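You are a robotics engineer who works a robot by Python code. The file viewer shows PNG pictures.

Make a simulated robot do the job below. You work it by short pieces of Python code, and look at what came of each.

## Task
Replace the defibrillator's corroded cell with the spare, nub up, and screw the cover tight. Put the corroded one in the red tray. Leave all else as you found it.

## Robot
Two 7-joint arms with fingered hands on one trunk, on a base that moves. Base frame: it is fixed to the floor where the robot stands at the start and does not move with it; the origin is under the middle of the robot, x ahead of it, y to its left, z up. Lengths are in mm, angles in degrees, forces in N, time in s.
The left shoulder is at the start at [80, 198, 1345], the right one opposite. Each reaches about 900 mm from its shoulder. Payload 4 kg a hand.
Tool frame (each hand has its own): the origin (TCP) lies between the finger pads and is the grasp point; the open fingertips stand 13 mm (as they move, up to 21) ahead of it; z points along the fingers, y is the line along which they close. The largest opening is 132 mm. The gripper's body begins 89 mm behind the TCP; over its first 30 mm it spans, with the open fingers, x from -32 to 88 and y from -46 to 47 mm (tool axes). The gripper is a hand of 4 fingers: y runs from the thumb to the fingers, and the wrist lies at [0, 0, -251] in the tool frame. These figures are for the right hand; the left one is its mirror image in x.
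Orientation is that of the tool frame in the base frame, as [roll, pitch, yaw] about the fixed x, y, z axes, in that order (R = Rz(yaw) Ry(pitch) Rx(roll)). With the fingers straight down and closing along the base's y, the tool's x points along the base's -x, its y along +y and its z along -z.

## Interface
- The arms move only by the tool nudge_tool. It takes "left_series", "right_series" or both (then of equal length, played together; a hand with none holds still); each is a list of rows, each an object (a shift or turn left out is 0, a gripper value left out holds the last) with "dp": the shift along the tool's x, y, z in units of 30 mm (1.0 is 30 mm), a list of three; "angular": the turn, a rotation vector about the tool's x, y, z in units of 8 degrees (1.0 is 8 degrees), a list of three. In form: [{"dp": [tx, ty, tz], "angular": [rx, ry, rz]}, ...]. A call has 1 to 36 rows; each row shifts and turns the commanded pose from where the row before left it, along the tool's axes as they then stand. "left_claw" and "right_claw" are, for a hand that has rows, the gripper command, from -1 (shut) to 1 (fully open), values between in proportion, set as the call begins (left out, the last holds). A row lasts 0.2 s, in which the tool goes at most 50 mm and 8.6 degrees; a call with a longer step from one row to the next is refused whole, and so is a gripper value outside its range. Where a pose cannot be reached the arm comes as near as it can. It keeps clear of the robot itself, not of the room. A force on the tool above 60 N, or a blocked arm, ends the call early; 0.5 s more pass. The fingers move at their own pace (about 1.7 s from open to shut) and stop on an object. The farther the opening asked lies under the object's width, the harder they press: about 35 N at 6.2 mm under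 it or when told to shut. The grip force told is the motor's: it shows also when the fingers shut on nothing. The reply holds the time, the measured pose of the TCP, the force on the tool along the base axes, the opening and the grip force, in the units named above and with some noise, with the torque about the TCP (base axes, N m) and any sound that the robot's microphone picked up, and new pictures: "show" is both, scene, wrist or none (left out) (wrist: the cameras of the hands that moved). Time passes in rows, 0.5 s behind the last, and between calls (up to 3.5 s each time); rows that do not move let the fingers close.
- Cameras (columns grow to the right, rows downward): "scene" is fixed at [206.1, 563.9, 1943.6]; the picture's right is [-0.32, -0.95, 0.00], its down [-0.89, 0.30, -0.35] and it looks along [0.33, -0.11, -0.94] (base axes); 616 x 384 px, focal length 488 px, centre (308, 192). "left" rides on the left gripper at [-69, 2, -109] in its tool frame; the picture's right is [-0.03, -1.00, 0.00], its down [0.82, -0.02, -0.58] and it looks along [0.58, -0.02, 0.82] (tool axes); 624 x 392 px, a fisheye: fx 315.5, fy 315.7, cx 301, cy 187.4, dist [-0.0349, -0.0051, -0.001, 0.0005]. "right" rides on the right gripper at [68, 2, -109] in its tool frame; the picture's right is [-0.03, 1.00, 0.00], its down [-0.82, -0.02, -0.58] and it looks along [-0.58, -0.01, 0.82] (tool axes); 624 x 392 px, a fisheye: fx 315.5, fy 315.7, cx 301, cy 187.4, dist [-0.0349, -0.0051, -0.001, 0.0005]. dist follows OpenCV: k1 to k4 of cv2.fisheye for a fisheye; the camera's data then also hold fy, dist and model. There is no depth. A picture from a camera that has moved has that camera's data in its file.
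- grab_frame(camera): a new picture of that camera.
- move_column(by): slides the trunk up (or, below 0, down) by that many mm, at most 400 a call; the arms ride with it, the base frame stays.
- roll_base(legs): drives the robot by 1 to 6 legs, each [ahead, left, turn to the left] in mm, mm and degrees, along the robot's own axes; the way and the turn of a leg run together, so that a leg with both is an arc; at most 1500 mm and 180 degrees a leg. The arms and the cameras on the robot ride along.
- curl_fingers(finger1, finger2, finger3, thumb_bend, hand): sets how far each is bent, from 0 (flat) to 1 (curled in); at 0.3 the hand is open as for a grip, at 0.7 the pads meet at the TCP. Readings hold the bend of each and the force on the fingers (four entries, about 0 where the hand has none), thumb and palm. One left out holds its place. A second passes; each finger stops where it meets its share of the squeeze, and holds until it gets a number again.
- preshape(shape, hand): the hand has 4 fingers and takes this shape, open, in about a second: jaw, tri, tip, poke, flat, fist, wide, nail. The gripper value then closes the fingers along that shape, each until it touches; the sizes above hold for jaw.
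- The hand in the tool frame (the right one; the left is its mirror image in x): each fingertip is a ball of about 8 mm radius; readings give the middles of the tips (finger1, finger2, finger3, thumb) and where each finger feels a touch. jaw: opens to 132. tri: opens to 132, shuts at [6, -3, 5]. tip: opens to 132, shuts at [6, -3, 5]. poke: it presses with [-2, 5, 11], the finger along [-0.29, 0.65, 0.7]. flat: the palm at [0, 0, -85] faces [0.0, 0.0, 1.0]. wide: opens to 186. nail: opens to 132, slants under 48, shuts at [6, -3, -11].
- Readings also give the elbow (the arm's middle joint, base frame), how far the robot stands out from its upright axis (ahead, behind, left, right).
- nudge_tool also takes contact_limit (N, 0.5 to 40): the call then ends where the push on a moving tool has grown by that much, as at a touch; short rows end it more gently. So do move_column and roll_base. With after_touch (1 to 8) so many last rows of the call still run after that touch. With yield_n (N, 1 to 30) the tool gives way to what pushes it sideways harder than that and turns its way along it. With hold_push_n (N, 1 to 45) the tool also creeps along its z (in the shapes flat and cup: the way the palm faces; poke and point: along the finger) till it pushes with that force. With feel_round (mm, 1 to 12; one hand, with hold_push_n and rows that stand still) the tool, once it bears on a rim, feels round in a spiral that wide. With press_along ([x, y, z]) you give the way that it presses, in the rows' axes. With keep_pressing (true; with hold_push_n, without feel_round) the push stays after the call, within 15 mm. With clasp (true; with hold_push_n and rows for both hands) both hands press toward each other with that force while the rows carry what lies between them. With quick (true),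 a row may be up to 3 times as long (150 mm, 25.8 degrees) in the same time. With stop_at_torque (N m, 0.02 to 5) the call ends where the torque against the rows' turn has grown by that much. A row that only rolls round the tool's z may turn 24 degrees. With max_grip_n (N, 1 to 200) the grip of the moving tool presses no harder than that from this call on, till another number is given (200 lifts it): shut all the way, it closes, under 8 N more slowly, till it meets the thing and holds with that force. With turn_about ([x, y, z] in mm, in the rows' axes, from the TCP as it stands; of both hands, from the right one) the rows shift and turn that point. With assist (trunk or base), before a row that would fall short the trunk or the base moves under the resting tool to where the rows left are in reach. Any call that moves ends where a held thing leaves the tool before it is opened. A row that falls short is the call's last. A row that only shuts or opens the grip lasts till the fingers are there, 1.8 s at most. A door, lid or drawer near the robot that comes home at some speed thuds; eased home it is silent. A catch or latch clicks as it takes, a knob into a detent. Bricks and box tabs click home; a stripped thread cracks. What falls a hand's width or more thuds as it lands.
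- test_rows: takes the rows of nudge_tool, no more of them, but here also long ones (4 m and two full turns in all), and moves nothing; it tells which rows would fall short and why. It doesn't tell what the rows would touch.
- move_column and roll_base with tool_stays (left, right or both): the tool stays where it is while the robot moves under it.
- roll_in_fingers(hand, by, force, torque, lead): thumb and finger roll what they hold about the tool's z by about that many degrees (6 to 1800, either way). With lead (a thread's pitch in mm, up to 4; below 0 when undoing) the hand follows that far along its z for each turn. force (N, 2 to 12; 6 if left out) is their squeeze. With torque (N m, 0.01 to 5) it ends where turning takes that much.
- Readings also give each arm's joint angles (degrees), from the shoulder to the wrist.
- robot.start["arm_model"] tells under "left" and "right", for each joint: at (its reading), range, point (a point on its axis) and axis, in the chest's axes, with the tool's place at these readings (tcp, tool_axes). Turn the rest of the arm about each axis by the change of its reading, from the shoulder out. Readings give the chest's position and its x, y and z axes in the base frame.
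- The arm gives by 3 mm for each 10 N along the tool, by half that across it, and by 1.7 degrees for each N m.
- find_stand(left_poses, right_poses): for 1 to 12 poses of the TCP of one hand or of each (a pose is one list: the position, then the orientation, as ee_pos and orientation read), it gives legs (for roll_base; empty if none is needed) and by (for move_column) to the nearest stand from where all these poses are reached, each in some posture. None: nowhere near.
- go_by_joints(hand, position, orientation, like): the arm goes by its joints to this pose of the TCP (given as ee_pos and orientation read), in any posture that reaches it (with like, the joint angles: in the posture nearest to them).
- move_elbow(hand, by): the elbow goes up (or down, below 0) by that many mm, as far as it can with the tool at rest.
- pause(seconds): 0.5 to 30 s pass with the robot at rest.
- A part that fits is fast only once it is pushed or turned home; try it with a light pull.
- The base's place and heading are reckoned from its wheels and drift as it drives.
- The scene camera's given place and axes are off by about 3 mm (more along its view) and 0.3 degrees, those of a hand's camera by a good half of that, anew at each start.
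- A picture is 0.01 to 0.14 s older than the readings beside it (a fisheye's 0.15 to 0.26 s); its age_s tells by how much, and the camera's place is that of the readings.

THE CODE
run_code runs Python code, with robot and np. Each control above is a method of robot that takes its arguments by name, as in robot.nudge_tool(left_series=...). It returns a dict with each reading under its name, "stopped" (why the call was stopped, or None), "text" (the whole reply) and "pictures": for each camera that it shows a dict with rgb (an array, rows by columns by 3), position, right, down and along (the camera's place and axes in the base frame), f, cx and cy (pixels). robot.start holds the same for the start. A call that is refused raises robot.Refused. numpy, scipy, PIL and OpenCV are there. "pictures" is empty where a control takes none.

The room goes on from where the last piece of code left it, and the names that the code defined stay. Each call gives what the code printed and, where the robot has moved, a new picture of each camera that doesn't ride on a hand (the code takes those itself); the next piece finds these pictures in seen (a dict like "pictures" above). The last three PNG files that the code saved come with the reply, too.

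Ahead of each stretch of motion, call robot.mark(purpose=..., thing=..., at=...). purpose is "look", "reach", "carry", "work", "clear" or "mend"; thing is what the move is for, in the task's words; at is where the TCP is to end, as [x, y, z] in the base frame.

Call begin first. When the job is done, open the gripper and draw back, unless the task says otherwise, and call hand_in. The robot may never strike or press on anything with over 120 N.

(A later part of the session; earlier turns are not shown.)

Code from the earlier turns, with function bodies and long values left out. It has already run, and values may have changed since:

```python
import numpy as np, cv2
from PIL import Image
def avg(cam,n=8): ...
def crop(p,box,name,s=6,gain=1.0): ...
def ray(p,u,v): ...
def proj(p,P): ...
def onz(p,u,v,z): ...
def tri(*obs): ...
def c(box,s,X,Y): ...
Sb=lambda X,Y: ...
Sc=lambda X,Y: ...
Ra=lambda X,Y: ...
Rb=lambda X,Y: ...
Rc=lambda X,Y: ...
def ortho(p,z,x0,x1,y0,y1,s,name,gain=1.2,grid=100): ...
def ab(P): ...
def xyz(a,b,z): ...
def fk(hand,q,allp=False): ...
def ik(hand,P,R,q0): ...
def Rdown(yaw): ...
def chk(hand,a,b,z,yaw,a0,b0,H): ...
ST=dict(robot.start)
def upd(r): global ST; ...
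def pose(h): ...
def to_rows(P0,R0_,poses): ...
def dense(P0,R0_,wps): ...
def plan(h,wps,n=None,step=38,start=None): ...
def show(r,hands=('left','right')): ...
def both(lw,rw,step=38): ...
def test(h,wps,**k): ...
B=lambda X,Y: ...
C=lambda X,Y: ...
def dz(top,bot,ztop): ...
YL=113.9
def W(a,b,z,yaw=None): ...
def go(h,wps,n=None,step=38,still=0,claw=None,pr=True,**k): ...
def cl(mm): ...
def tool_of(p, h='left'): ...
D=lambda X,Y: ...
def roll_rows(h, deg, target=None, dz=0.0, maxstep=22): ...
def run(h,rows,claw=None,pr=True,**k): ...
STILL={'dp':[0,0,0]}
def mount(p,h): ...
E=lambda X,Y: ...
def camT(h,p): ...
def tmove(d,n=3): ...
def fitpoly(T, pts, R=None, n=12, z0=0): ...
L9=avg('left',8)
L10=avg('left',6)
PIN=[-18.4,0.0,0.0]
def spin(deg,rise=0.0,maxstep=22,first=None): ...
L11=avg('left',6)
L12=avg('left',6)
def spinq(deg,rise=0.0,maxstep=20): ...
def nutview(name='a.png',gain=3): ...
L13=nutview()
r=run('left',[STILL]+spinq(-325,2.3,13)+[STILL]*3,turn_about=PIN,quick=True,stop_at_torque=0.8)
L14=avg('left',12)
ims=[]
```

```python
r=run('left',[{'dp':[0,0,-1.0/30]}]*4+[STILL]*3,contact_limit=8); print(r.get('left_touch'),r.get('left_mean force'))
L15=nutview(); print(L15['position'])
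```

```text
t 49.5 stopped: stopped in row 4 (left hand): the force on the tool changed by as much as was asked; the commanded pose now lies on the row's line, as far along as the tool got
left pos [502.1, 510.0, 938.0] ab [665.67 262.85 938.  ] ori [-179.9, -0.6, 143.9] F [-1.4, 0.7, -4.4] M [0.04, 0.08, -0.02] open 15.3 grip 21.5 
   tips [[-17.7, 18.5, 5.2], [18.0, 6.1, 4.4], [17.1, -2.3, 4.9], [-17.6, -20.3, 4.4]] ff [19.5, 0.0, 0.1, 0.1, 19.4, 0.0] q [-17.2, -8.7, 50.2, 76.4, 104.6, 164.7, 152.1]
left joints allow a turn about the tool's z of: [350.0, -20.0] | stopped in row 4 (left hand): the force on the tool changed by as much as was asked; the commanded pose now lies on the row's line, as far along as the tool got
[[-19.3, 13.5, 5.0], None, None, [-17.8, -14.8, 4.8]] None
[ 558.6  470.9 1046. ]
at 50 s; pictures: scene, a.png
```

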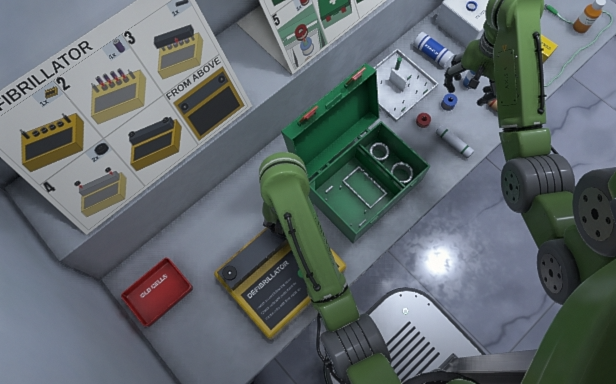

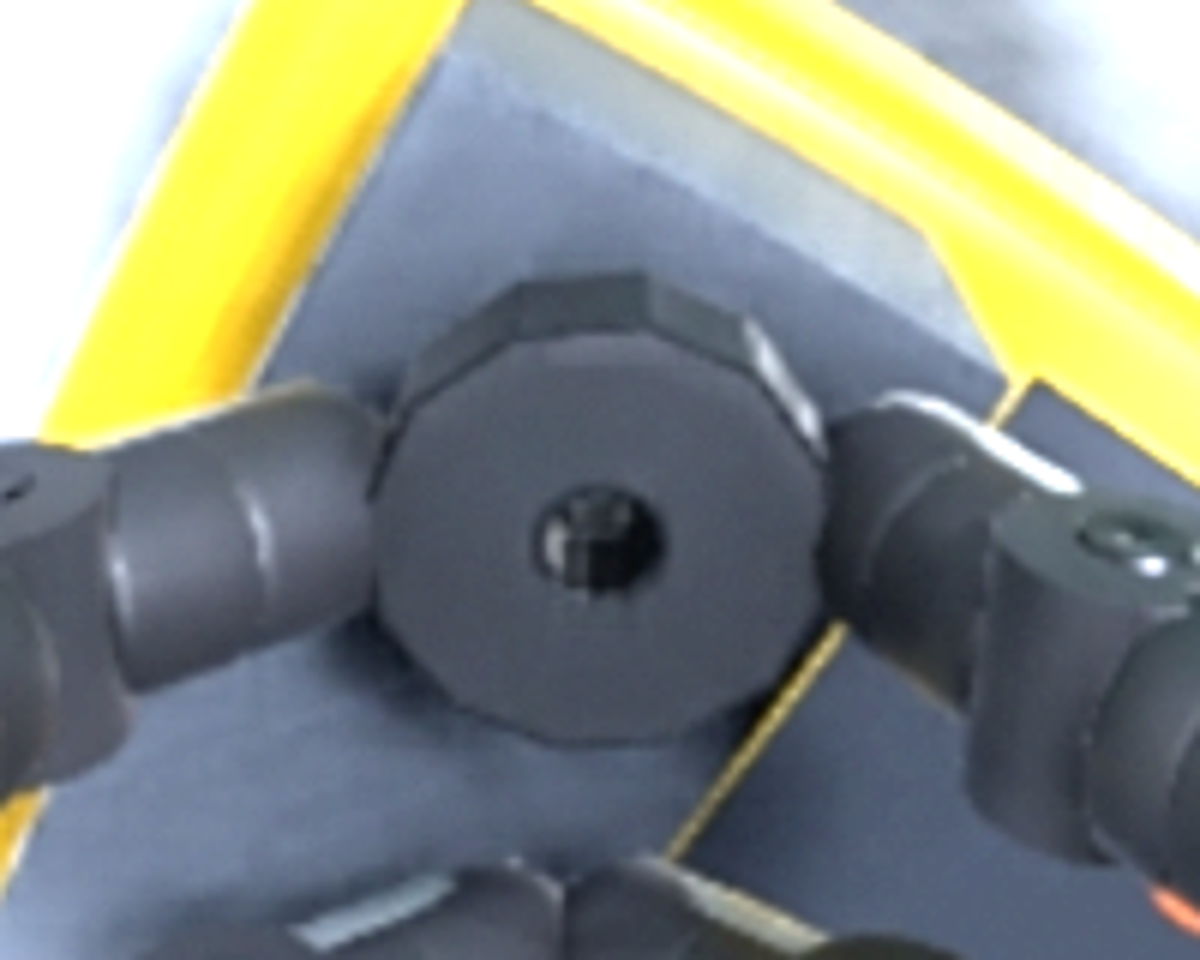

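```python
def autonut(p,h='left',guess=(-18.4,0,-1),R=14.9,dbg=None):
    # fit a level 12-gon (top face) to image edges; returns centre in the tool frame and phase
    from scipy.ndimage import gaussian_filter,map_coordinates
    from scipy.optimize import minimize
    T=camT(h,p); g=np.log(p['rgb'].astype(float).mean(2)+6); gy,gx=np.gradient(gaussian_filter(g,0.7))
    def pts(x):
        a=np.radians(x[3]+np.arange(13)*30); V=np.c_[x[0]+R*np.cos(a),x[1]+R*np.sin(a),np.full(13,x[2])]
        return np.array([proj(T,v) for v in V])
    def sc(x):
        U=pts(x); s=0
        for i in range(12):
            t=np.linspace(.15,.85,6)[:,None]; q=U[i]*(1-t)+U[i+1]*t-.5; d=U[i+1]-U[i]; n=np.array([-d[1],d[0]])/np.linalg.norm(d)
            e=map_coordinates(gx,[q[:,1],q[:,0]],order=1)*n[0]+map_coordinates(gy,[q[:,1],q[:,0]],order=1)*n[1]
            s+=np.sqrt(abs(e.mean())+1e-4)
        return -s
    best=min((minimize(sc,[guess[0]+dx,guess[1],guess[2]+dzz,ph],method='Nelder-Mead',options=dict(xatol=.03,fatol=1e-3,initial_simplex=np.array([guess[0]+dx,guess[1],guess[2]+dzz,ph])+np.vstack([np.zeros(4),np.diag([.7,.7,1.5,4])]))) for ph in(-10,0,10) for dx,dzz in((0,0),(1,2),(-1,-2))),key=lambda r:r.fun)
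    return best.x.round(2),round(best.fun,2)
for p in(L9,L10,L11,L12,L13,L14,L15): print(autonut(p))
def undo_cycle(wind=325,drop=1.5,rise=0.8,pull=1.8,name='a.png'):
    r=run('left',[STILL]*2+spinq(wind,-drop),claw=cl(46),turn_about=PIN,quick=True,pr=False)
    if r['stopped']: show(r,['left']); return r
    p=nutview('b.png'); print('open:',autonut(p),r['left_ee_pos'],r['left_joint angles'])
    r=run('left',[STILL]*2,claw=-1,max_grip_n=22,pr=False)
    rows=spinq(-wind,rise,13)
    for x in rows[-6:]: x['dp'][2]-=pull/6/30
    r=run('left',[STILL]+rows+[STILL]*3,turn_about=PIN,quick=True,stop_at_torque=0.8); print(r.get('left_touch'),'mean F',r.get('left_mean force'))
    p=nutview(name); print('held:',autonut(p)); r['pic']=p
    return r
r=undo_cycle(drop=2.0)
```

```text
(array([-17.88,   0.22,  -0.09, -10.97]), np.float64(-4.71))
(array([-17.76,  -0.02,  -1.45,   6.91]), np.float64(-4.87))
(array([-17.84,   0.59,  -2.56,  17.66]), np.float64(-4.92))
(array([-18.49,  -0.02,  -3.21,  -5.98]), np.float64(-3.79))
(array([-19.43,  -0.32,  -2.71,   4.77]), np.float64(-5.05))
(array([-18.55,  -0.41,  -1.4 ,   6.62]), np.float64(-3.93))
(array([-17.69,  -0.04,  -0.06,   8.25]), np.float64(-3.88))
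open: (array([-18.52,   0.84,  -2.22,  14.33]), np.float64(-4.71)) [496.1, 499.3, 937.6] [-18.4, -28.1, 91.8, 39.6, 133.2, 129.9, -143.6]
t 65.5 stopped: None
left pos [501.1, 510.4, 936.9] ab [664.92 263.62 936.9 ] ori [-179.9, 0.0, 144.3] F [1.0, 3.1, -1.7] M [0.03, -0.01, 0.03] open 16.3 grip 22.2 
   tips [[-18.6, 18.7, 5.5], [18.0, 5.9, 3.9], [17.8, -4.5, 3.9], [-18.1, -18.9, 5.3]] ff [21.8, 0.1, 0.1, 0.1, 18.9, 0.1] q [-17.1, -8.0, 47.7, 78.6, 104.7, 165.0, 152.2]
left joints allow a turn about the tool's z of: [350.0, -20.0]
[[-18.0, 14.1, 5.2], None, None, [-17.4, -15.0, 4.0]] mean F [1.77, 2.22, -0.36]
held: (array([-17.74,   0.48,  -1.12,  16.78]), np.float64(-3.99))
at 65 s; pictures: scene, b.png, a.png
```

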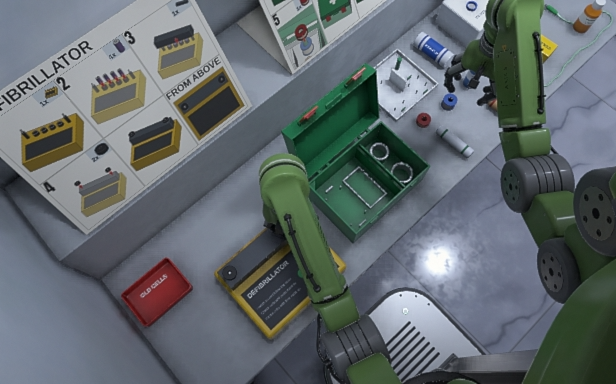

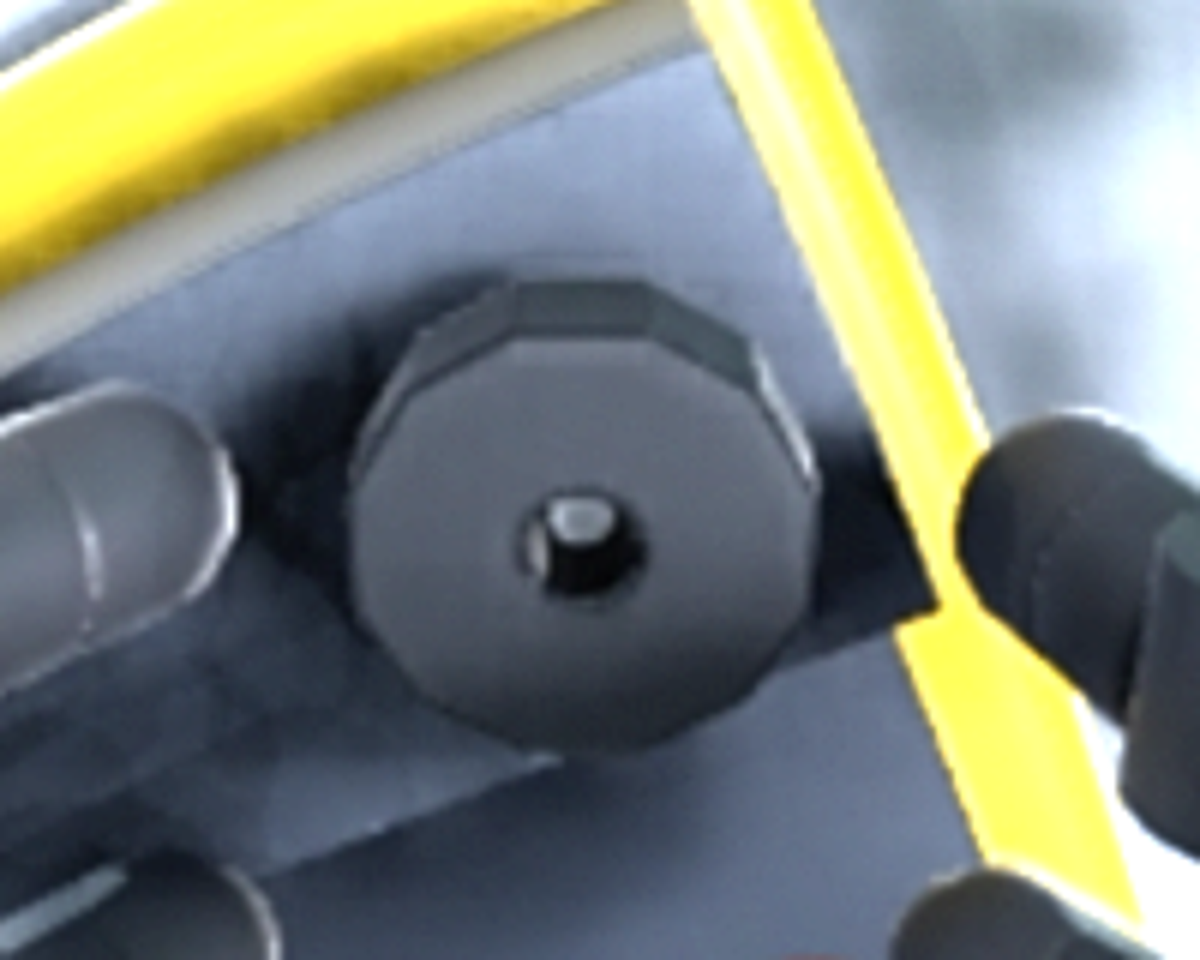

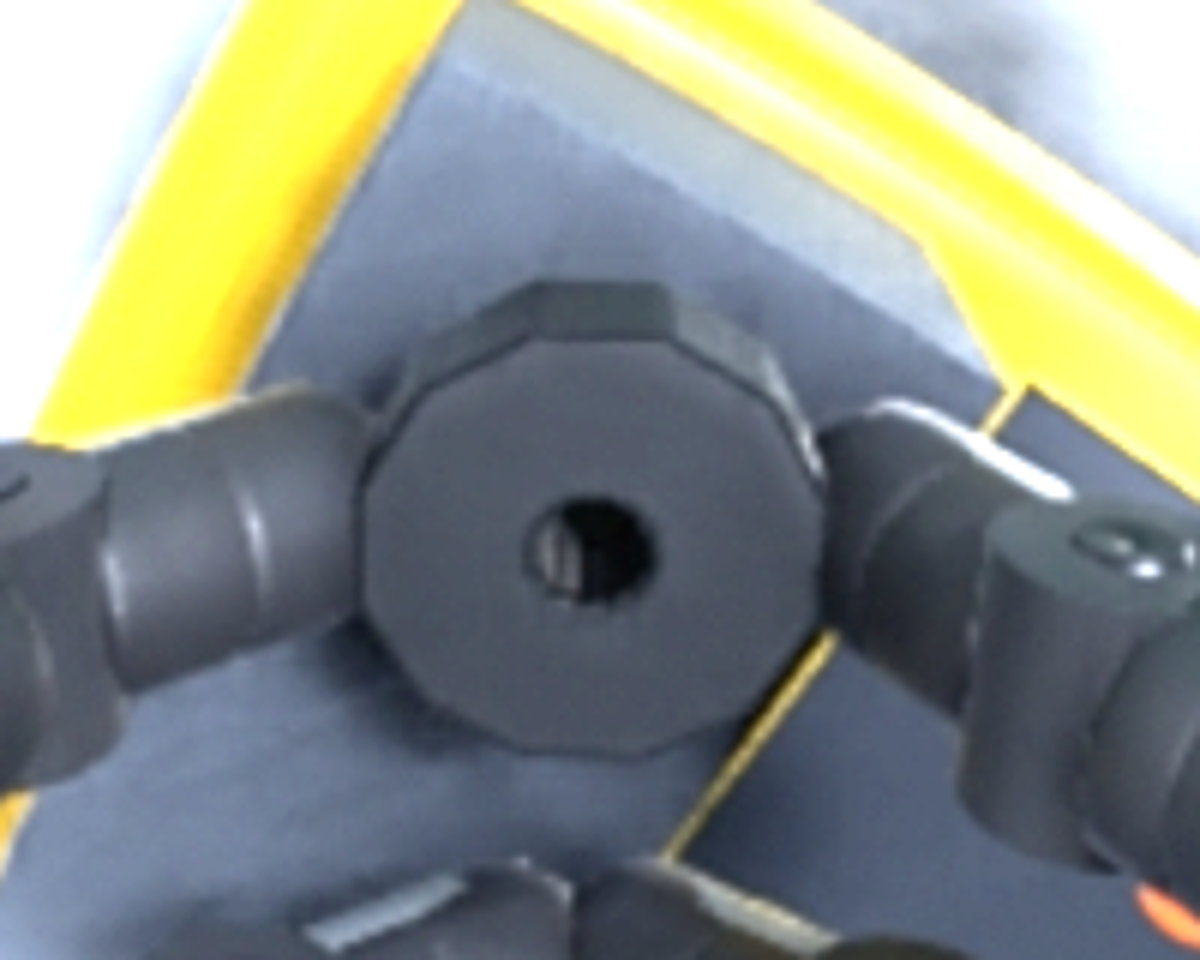

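```python
r=run('left',[{'dp':[0,0,-1.2/30]}]*4+[STILL]*3,contact_limit=7); print(r.get('left_touch'),r.get('left_mean force'))
L16=nutview(); print(L16['position'])
```

```text
t 67.0 stopped: stopped in row 5 (left hand): the force on the tool changed by as much as was asked; the commanded pose now lies on the row's line, as far along as the tool got
left pos [501.4, 510.8, 938.4] ab [665.35 263.86 938.4 ] ori [-179.9, -0.6, 144.4] F [2.0, 0.4, -3.6] M [0.06, -0.01, 0.02] open 16.3 grip 21.8 
   tips [[-18.1, 19.9, 4.6], [18.0, 5.9, 3.9], [17.8, -4.5, 3.9], [-19.6, -19.0, 3.2]] ff [20.6, 0.0, 0.0, 0.0, 18.3, 0.0] q [-17.3, -8.9, 49.7, 77.1, 104.7, 164.7, 152.7]
left joints allow a turn about the tool's z of: [350.0, -10.0] | stopped in row 5 (left hand): the force on the tool changed by as much as was asked; the commanded pose now lies on the row's line, as far along as the tool got
[[-17.7, 14.8, 4.6], None, None, [-18.0, -14.1, 3.9]] None
[ 559.2  469.5 1045. ]
at 67 s; pictures: scene, a.png
```

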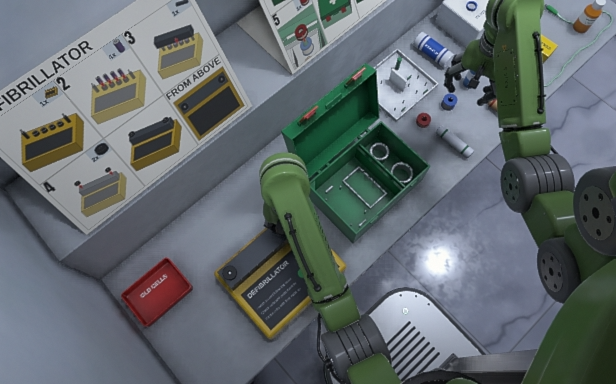

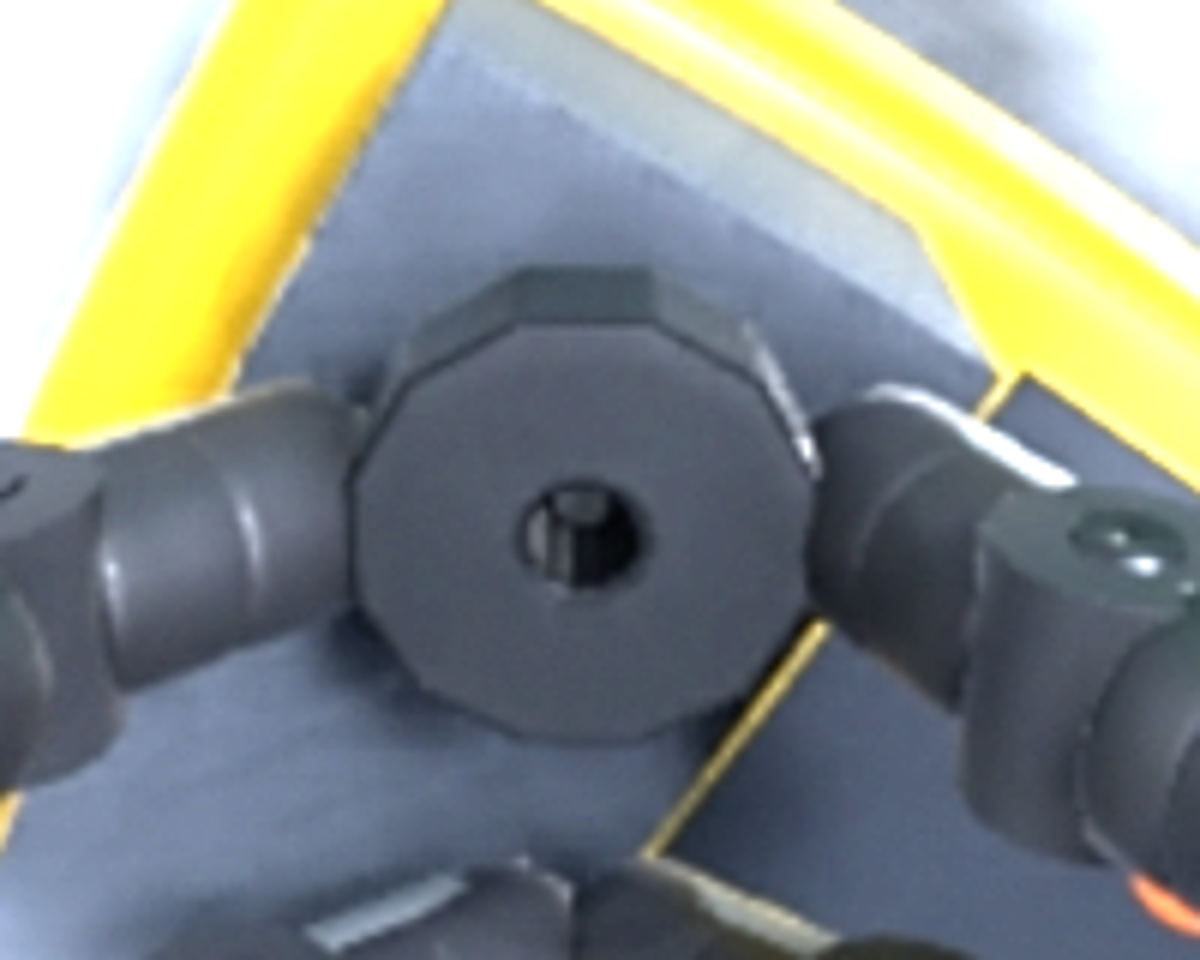

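```python
r=undo_cycle(drop=2.0,pull=4.0)
```

```text
open: (array([-19.02,   1.75,  -3.23, -10.75]), np.float64(-4.67)) [495.3, 498.0, 936.9] [-18.8, -27.2, 88.7, 42.8, 131.4, 132.1, -144.3]
t 81.2 stopped: None
left pos [499.7, 509.8, 938.1] ab [663.39 263.64 938.1 ] ori [-179.7, -0.8, 144.3] F [-1.7, -2.2, -6.8] M [0.09, 0.12, 0.0] open 14.9 grip 22.1 
   tips [[-18.5, 21.1, 4.6], [18.0, 6.0, 5.5], [18.2, -2.6, 5.4], [-17.0, -17.3, 5.6]] ff [17.9, 0.1, 0.0, 0.1, 20.8, 0.0] q [-17.2, -8.4, 48.7, 77.3, 104.6, 164.8, 152.6]
left joints allow a turn about the tool's z of: [350.0, -10.0]
[[-18.0, 15.5, 5.1], None, None, [-19.3, -13.2, 5.3]] mean F [-3.0, -1.7, -8.32]
held: (array([-18.56,   1.68,  -0.38, -11.91]), np.float64(-3.9))
at 81 s; pictures: scene, b.png, a.png
```

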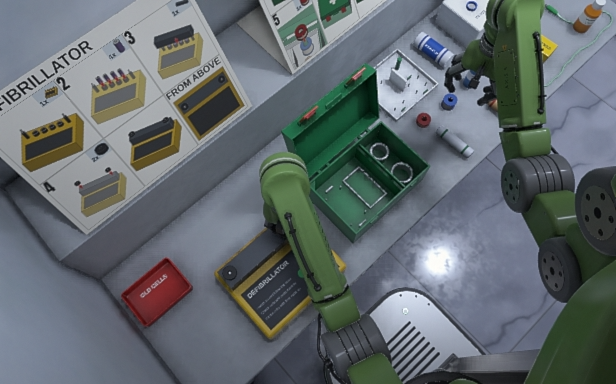

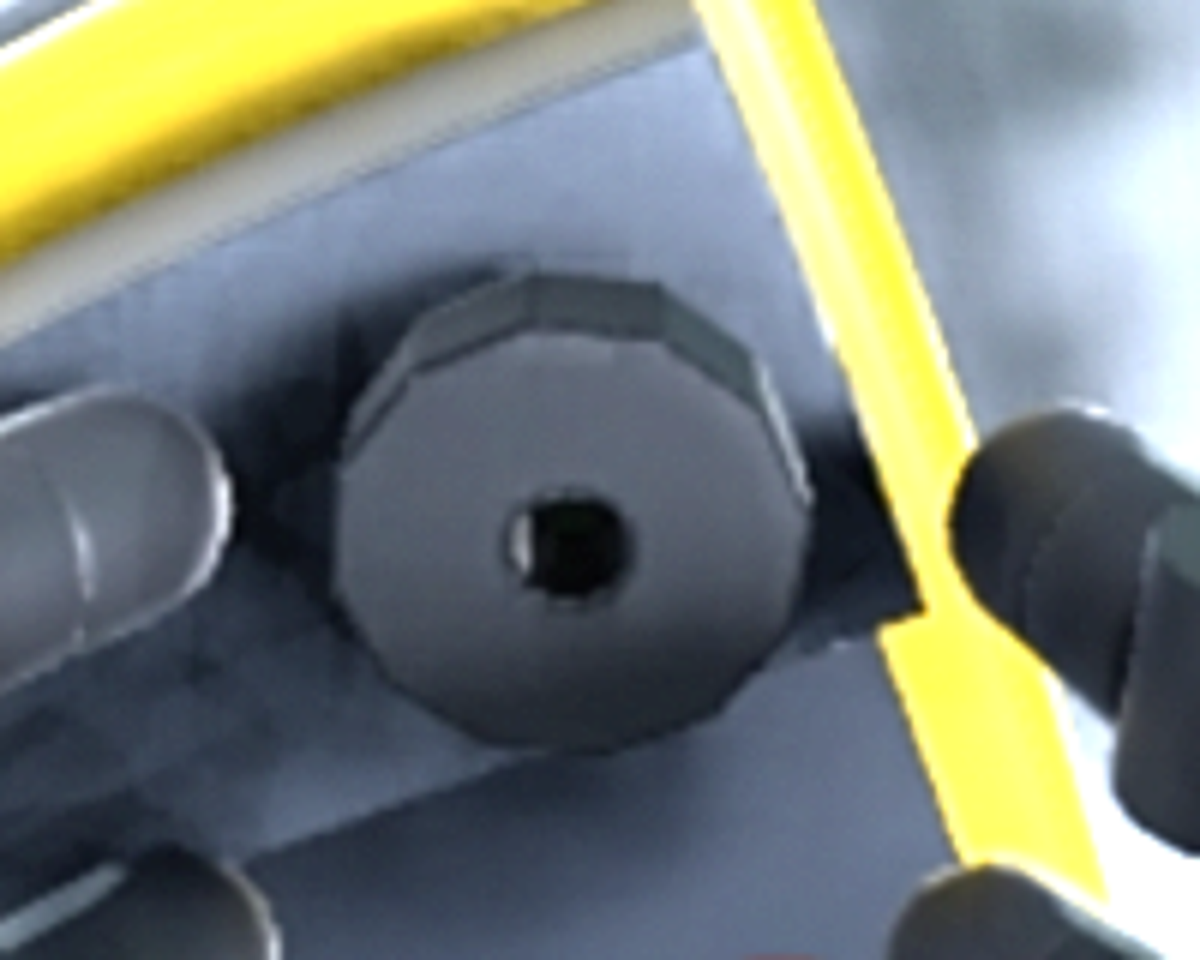

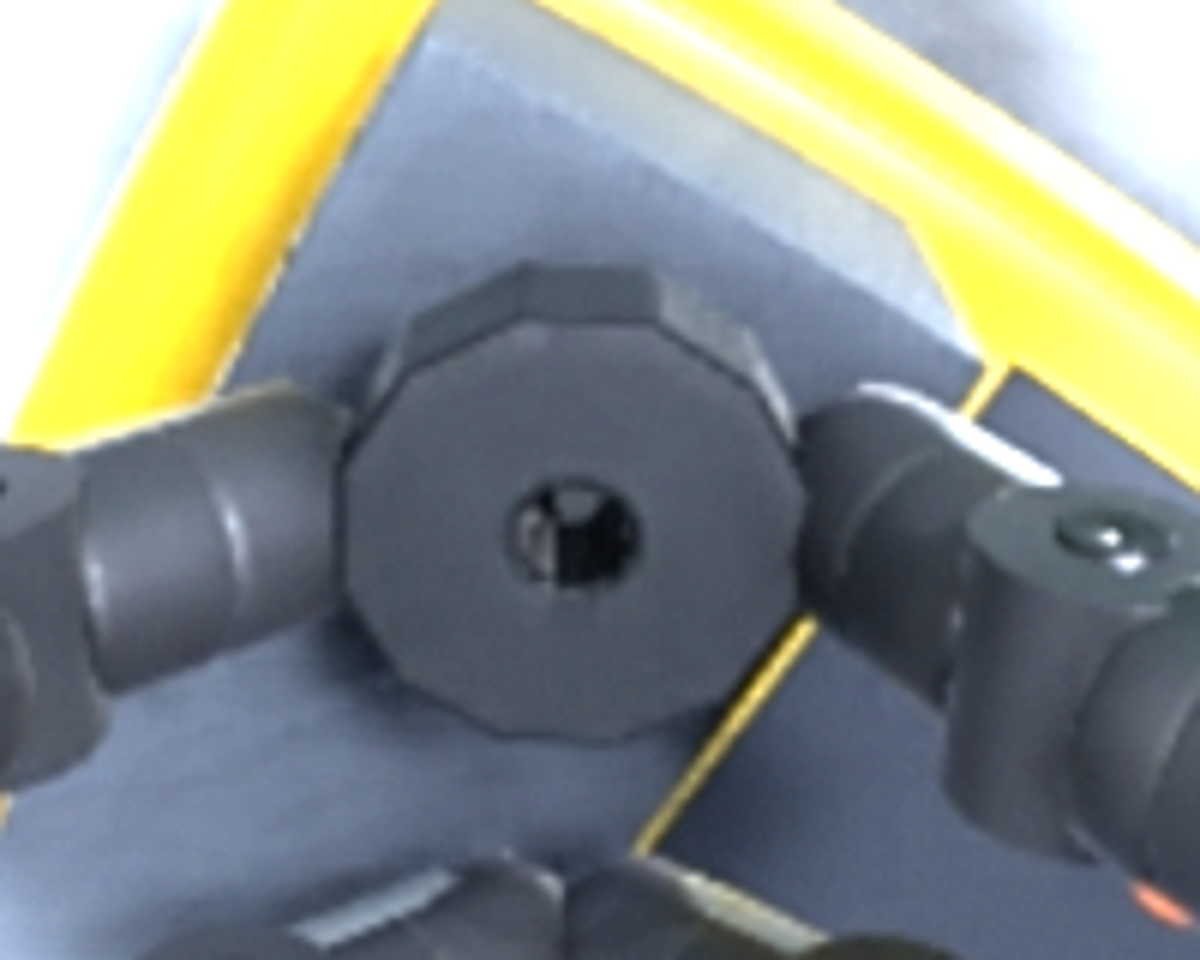

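```python
def undo_cycle(wind=330,drop=3.5,rise=0.65,pull=3.5,name='a.png',shift=(0,0),speed=16,first=False):
    if not first:
        rows=[STILL,{'dp':[shift[0]/30,shift[1]/30,0]}]+spinq(wind,-drop,22)
        r=run('left',rows,claw=cl(44),turn_about=PIN,quick=True,pr=False)
        if r['stopped']: show(r,['left']); return r
    p=nutview('b.png'); x,_=autonut(p); print('open:',x,ST['left_ee_pos'],ST['left_joint angles'][-1])
    d=np.clip([x[0]+18.4-0.45*(x[2]+1.5),x[1]-0.1,0],-2,2)*0.7
    r=run('left',[{'dp':[float(v) for v in d/30]},STILL,STILL],claw=-1,max_grip_n=22,pr=False)
    rows=spinq(-wind,rise,speed)
    for q in rows[-5:]: q['dp'][2]-=pull/5/30
    r=run('left',[STILL,STILL]+rows+[STILL]*3,turn_about=PIN,quick=True,stop_at_torque=0.8,pr=False)
    p=nutview(name); r['pic']=p; r['nut']=autonut(p)[0]
    print('t',r['t'],r['stopped'],'pos',r['left_ee_pos'],r['left_orientation'],'mean F',r.get('left_mean force'),'ff',r['left_finger forces'],'held',r['nut'],r['left_joint angles'][-1])
    return r
log=[]
sh=(0,1.2)
for i in range(4):
    r=undo_cycle(drop=4.0 if i==0 else 3.5,shift=sh); sh=(0,0); log.append(r)
    if r['stopped'] or r['left_mean force'][2]>-3: break
```

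```text
open: [-19.24  -0.15  -5.51  20.58] [498.8, 502.1, 936.5] -147.6
t 95.8 None pos [500.1, 510.3, 940.6] [180.0, -0.4, 144.1] mean F [2.12, -1.46, -0.41] ff [21.1, 0.0, 0.1, 0.0, 20.6, 0.0] held [-18.84   0.    -4.9   14.2 ] 151.9
at 96 s; pictures: scene, b.png, a.png
```

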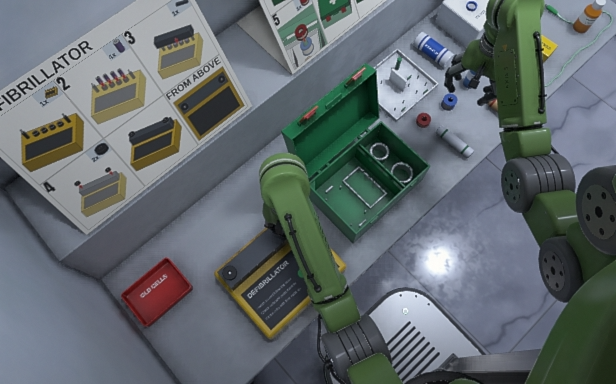

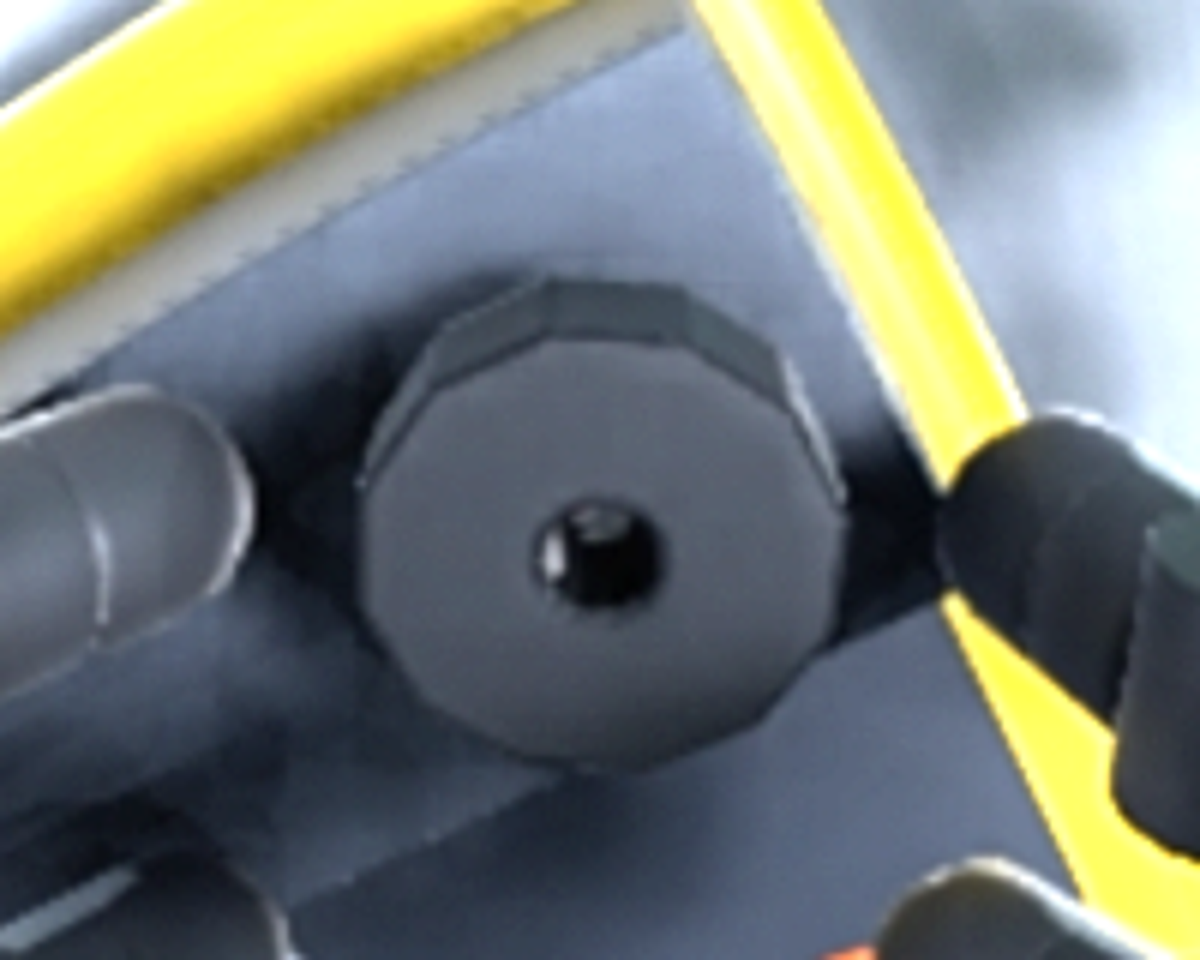

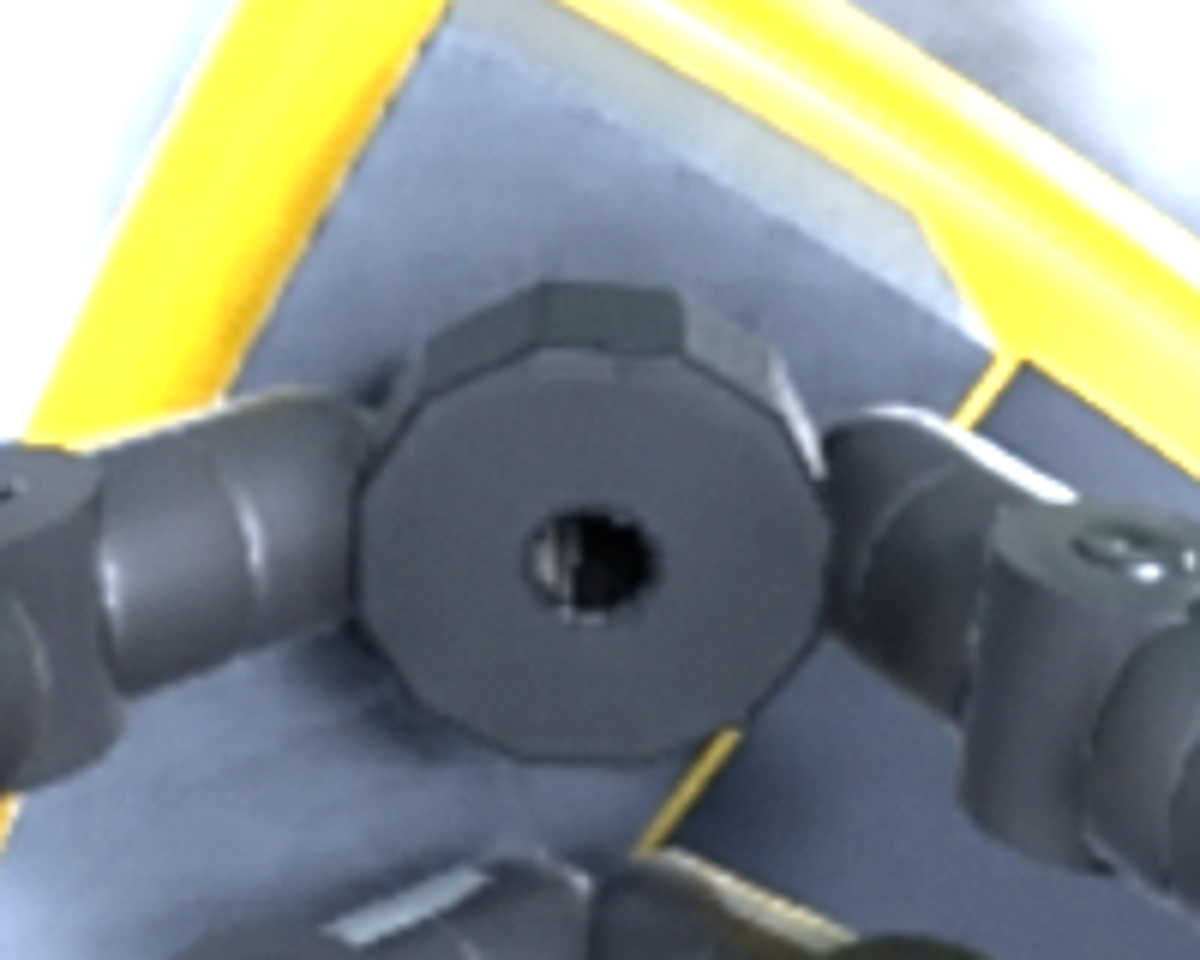

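```python
POSE_R_OFF=pose('left')
robot.mark(purpose='carry',thing="cover's right thumb nut",at=list(xyz(665,263,958)))
r=run('left',[{'dp':[0,0,-x/30]} for x in(2,3,4,4,4)],contact_limit=7); print(r.get('left_touch'),r.get('left_mean force'))
L17=nutview(); print(L17['position'],autonut(L17,guess=(-18.8,0,-4))); crop(L17,(0,0,624,392),'b.png',2,1.5)
```

```text
t 97.3 stopped: None
left pos [500.3, 511.3, 958.0] ab [664.55 264.77 958.  ] ori [180.0, -0.3, 143.9] F [-1.0, -0.5, 0.3] M [-0.02, -0.01, 0.0] open 15.6 grip 22.1 
   tips [[-18.0, 18.5, 4.8], [17.7, 4.2, 5.1], [18.8, -4.9, 4.7], [-18.6, -19.9, 4.7]] ff [21.0, 0.0, 0.1, 0.1, 20.9, 0.0] q [-17.0, -11.6, 57.0, 72.7, 104.4, 165.1, 151.7]
left joints allow a turn about the tool's z of: [350.0, -20.0]
[[-17.8, 14.0, 3.9], None, None, [-17.8, -14.9, 4.3]] None
[ 556.2  472.1 1065.7] (array([-19.  ,   0.09,  -5.15, -14.35]), np.float64(-3.88))
at 97 s; pictures: scene, a.png, b.png
```

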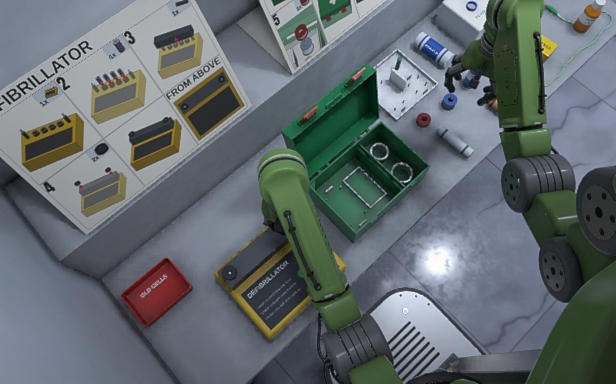

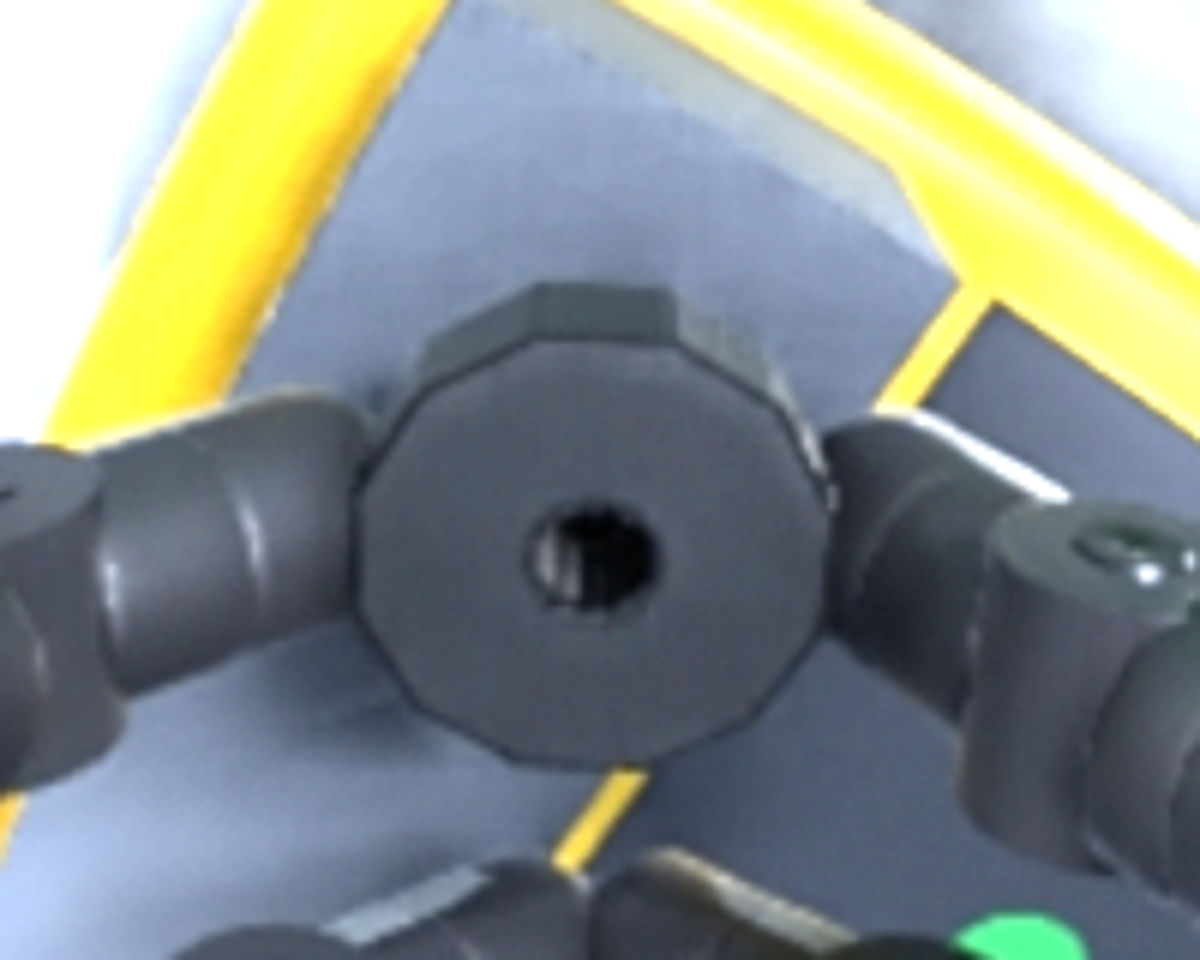

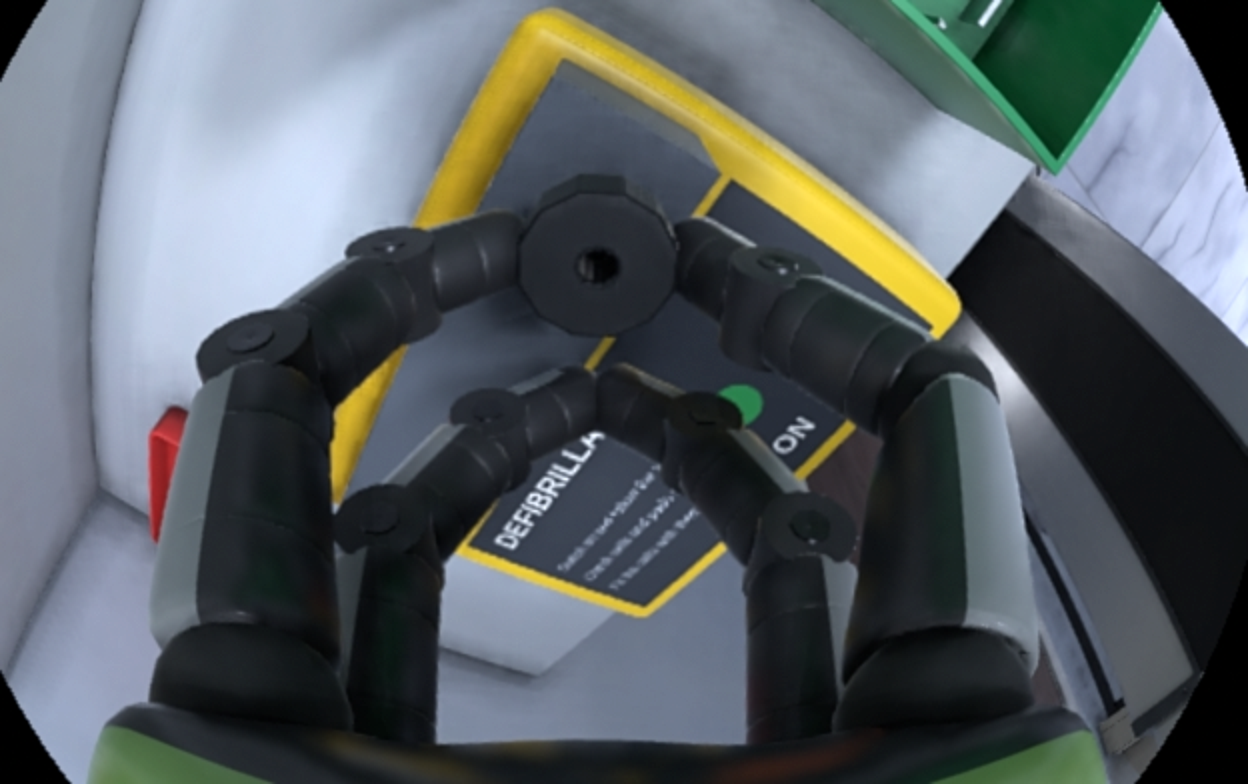

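```python
PK1=np.array([565,520.]); PK2=np.array([640,520.])
robot.mark(purpose='carry',thing="cover's right thumb nut",at=list(xyz(565,538.4,839)))
wps=[W(625,380,962,130),W(580,510,945,117),W(565,538.4,895,YL),W(565,538.4,850,YL)]
print(test('left',wps))
r=go('left',wps,step=34)
r=run('left',[{'dp':[0,0,3/30]}]*6,contact_limit=3); print(r.get('left_touch'))
L18=nutview(); crop(L18,(0,0,624,392),'b.png',2,1.3)
```

```text
every row is in reach
t 100.5 stopped: None
left pos [299.2, 718.7, 850.4] ab [564.72 535.86 850.4 ] ori [-179.9, 0.1, 113.9] F [-0.6, 0.5, -0.1] M [0.01, 0.0, 0.0] open 15.5 grip 21.6 
   tips [[-18.0, 18.5, 4.8], [17.7, 4.2, 5.1], [18.8, -4.9, 4.7], [-18.6, -19.9, 4.7]] ff [20.3, 0.1, 0.0, 0.0, 20.3, 0.0] q [29.3, -28.3, 50.1, 82.1, 132.3, 131.1, 103.3]
left joints allow a turn about the tool's z of: [130.0, -70.0]
t 102.4 stopped: stopped in row 6 (left hand): the force on the tool changed by as much as was asked; the commanded pose now lies on the row's line, as far along as the tool got
left pos [297.8, 720.9, 833.5] ab [564.33 538.43 833.5 ] ori [-179.9, 0.0, 113.9] F [1.0, -0.1, 0.3] M [-0.02, 0.0, -0.02] open 15.5 grip 22.7 
   tips [[-18.0, 18.5, 4.8], [17.7, 4.2, 5.1], [18.8, -4.9, 4.7], [-19.0, -18.6, 4.4]] ff [20.2, 0.0, 0.0, 0.0, 20.3, 0.1] q [29.5, -27.0, 47.0, 81.8, 134.7, 127.3, 105.5]
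left joints allow a turn about the tool's z of: [260.0, -70.0] | stopped in row 6 (left hand): the force on the tool changed by as much as was asked; the commanded pose now lies on the row's line, as far along as the tool got
[[-18.4, 14.0, 3.6], None, None, [-17.7, -14.8, 3.7]]
at 102 s; pictures: scene, a.png, b.png
```

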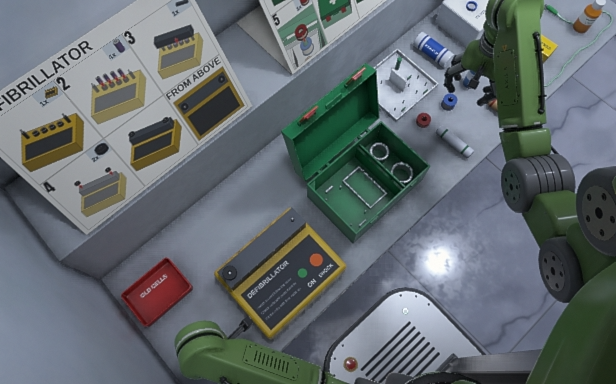

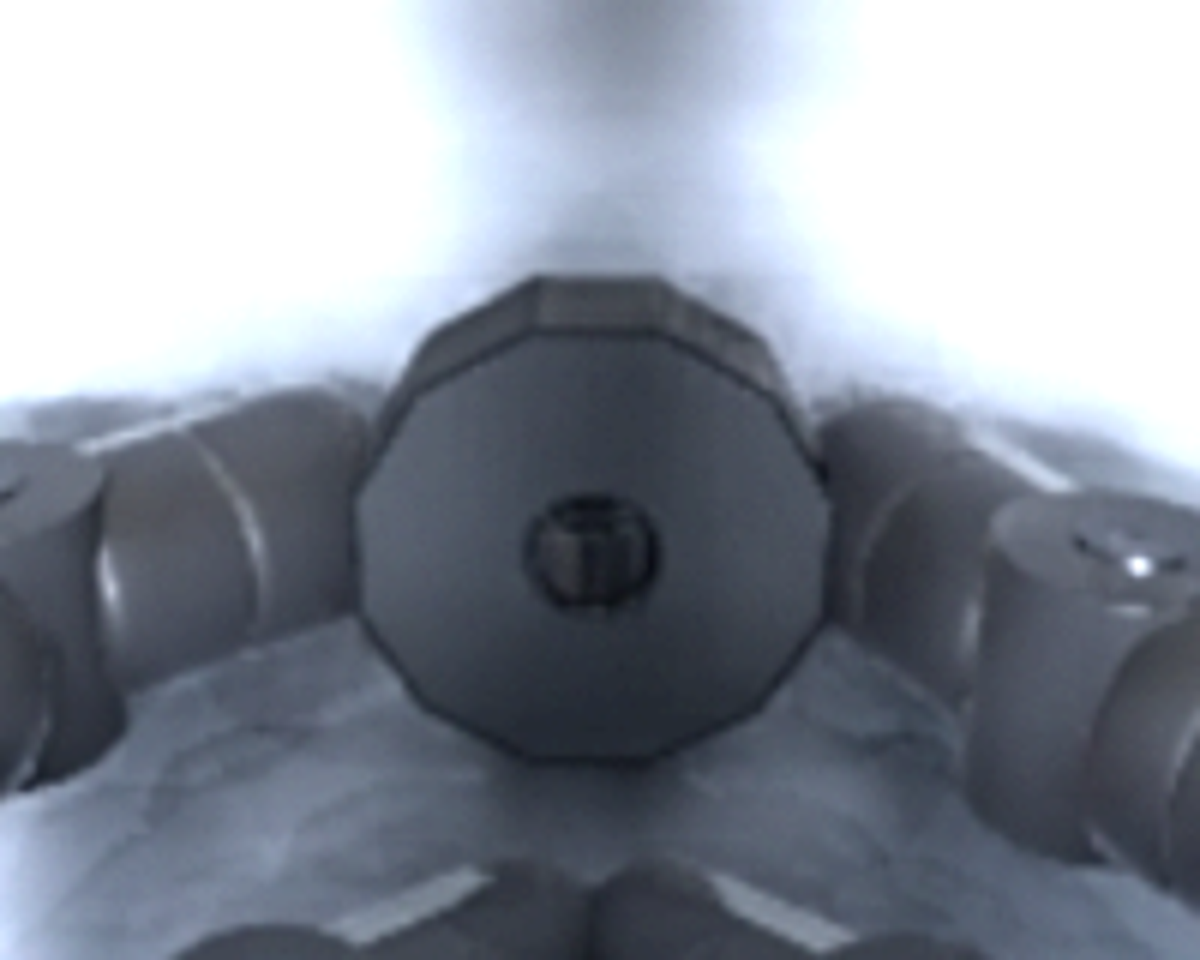

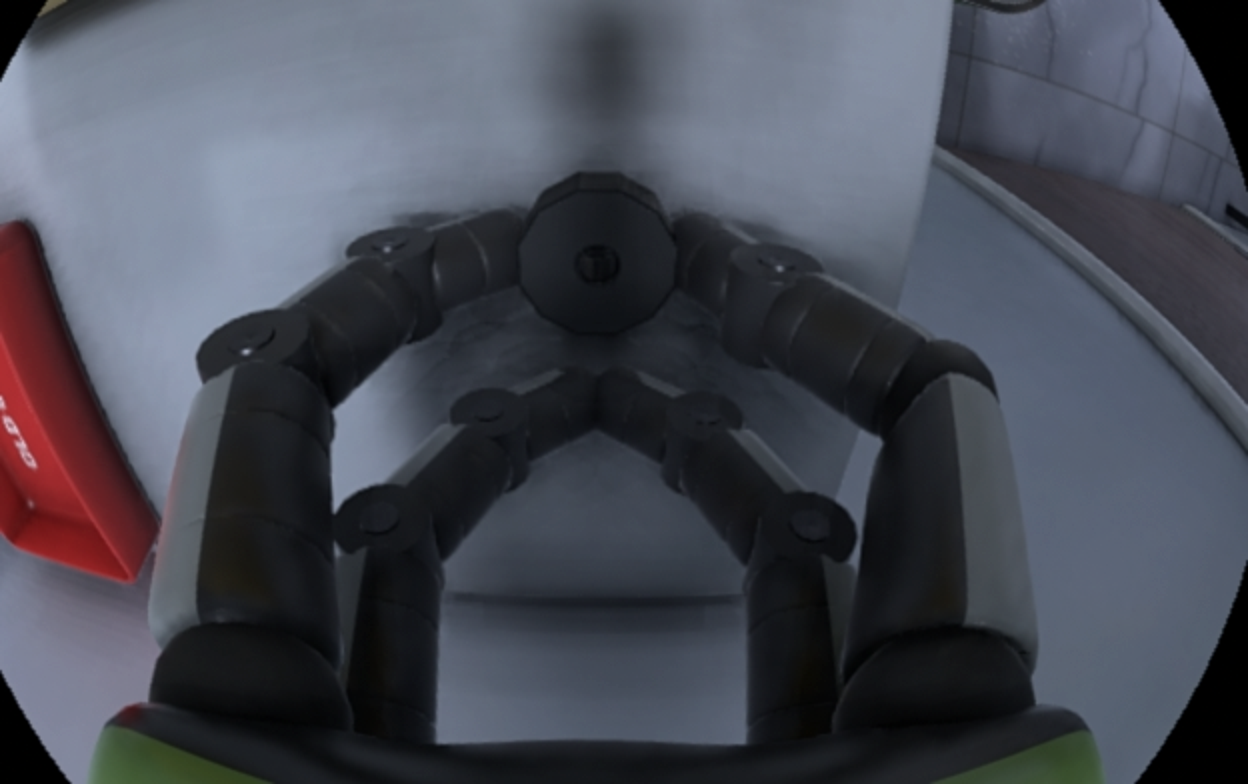

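```python
robot.mark(purpose='clear',thing="cover's right thumb nut",at=list(xyz(565,538.4,900)))
r=run('left',[STILL],claw=cl(44))
PARK1=pose('left')
L19=nutview(); print(autonut(L18,guess=(-18.8,0,-4)),autonut(L19,guess=(-18.8,0,-2)),autonut(L19,guess=(-18.8,0,2)))
S1=avg('scene',6); crop(S1,(200,190,360,350),'b.png',8,1.3)
```

```text
t 104.4 stopped: None
left pos [297.3, 720.5, 833.8] ab [563.71 538.27 833.8 ] ori [-179.8, 0.0, 114.0] F [0.8, 0.4, 2.0] M [0.05, 0.07, 0.02] open 43.9 grip 0.1 
   tips [[-17.9, 31.1, 5.4], [18.2, 29.0, 4.9], [18.2, -30.0, 5.5], [-19.0, -29.8, 5.0]] ff [0.1, 0.8, 1.7, 0.0, 0.0, 0.0] q [29.5, -27.0, 47.0, 81.7, 134.6, 127.4, 105.4]
left joints allow a turn about the tool's z of: [260.0, -70.0]
(array([-19.21,   0.39,  -5.12, -14.98]), np.float64(-4.24)) (array([-20.84,   0.43,  -5.92,  13.61]), np.float64(-5.56)) (array([-20.9 ,   0.45,  -6.06,  13.59]), np.float64(-5.56))
at 104 s; pictures: scene, a.png, b.png
```

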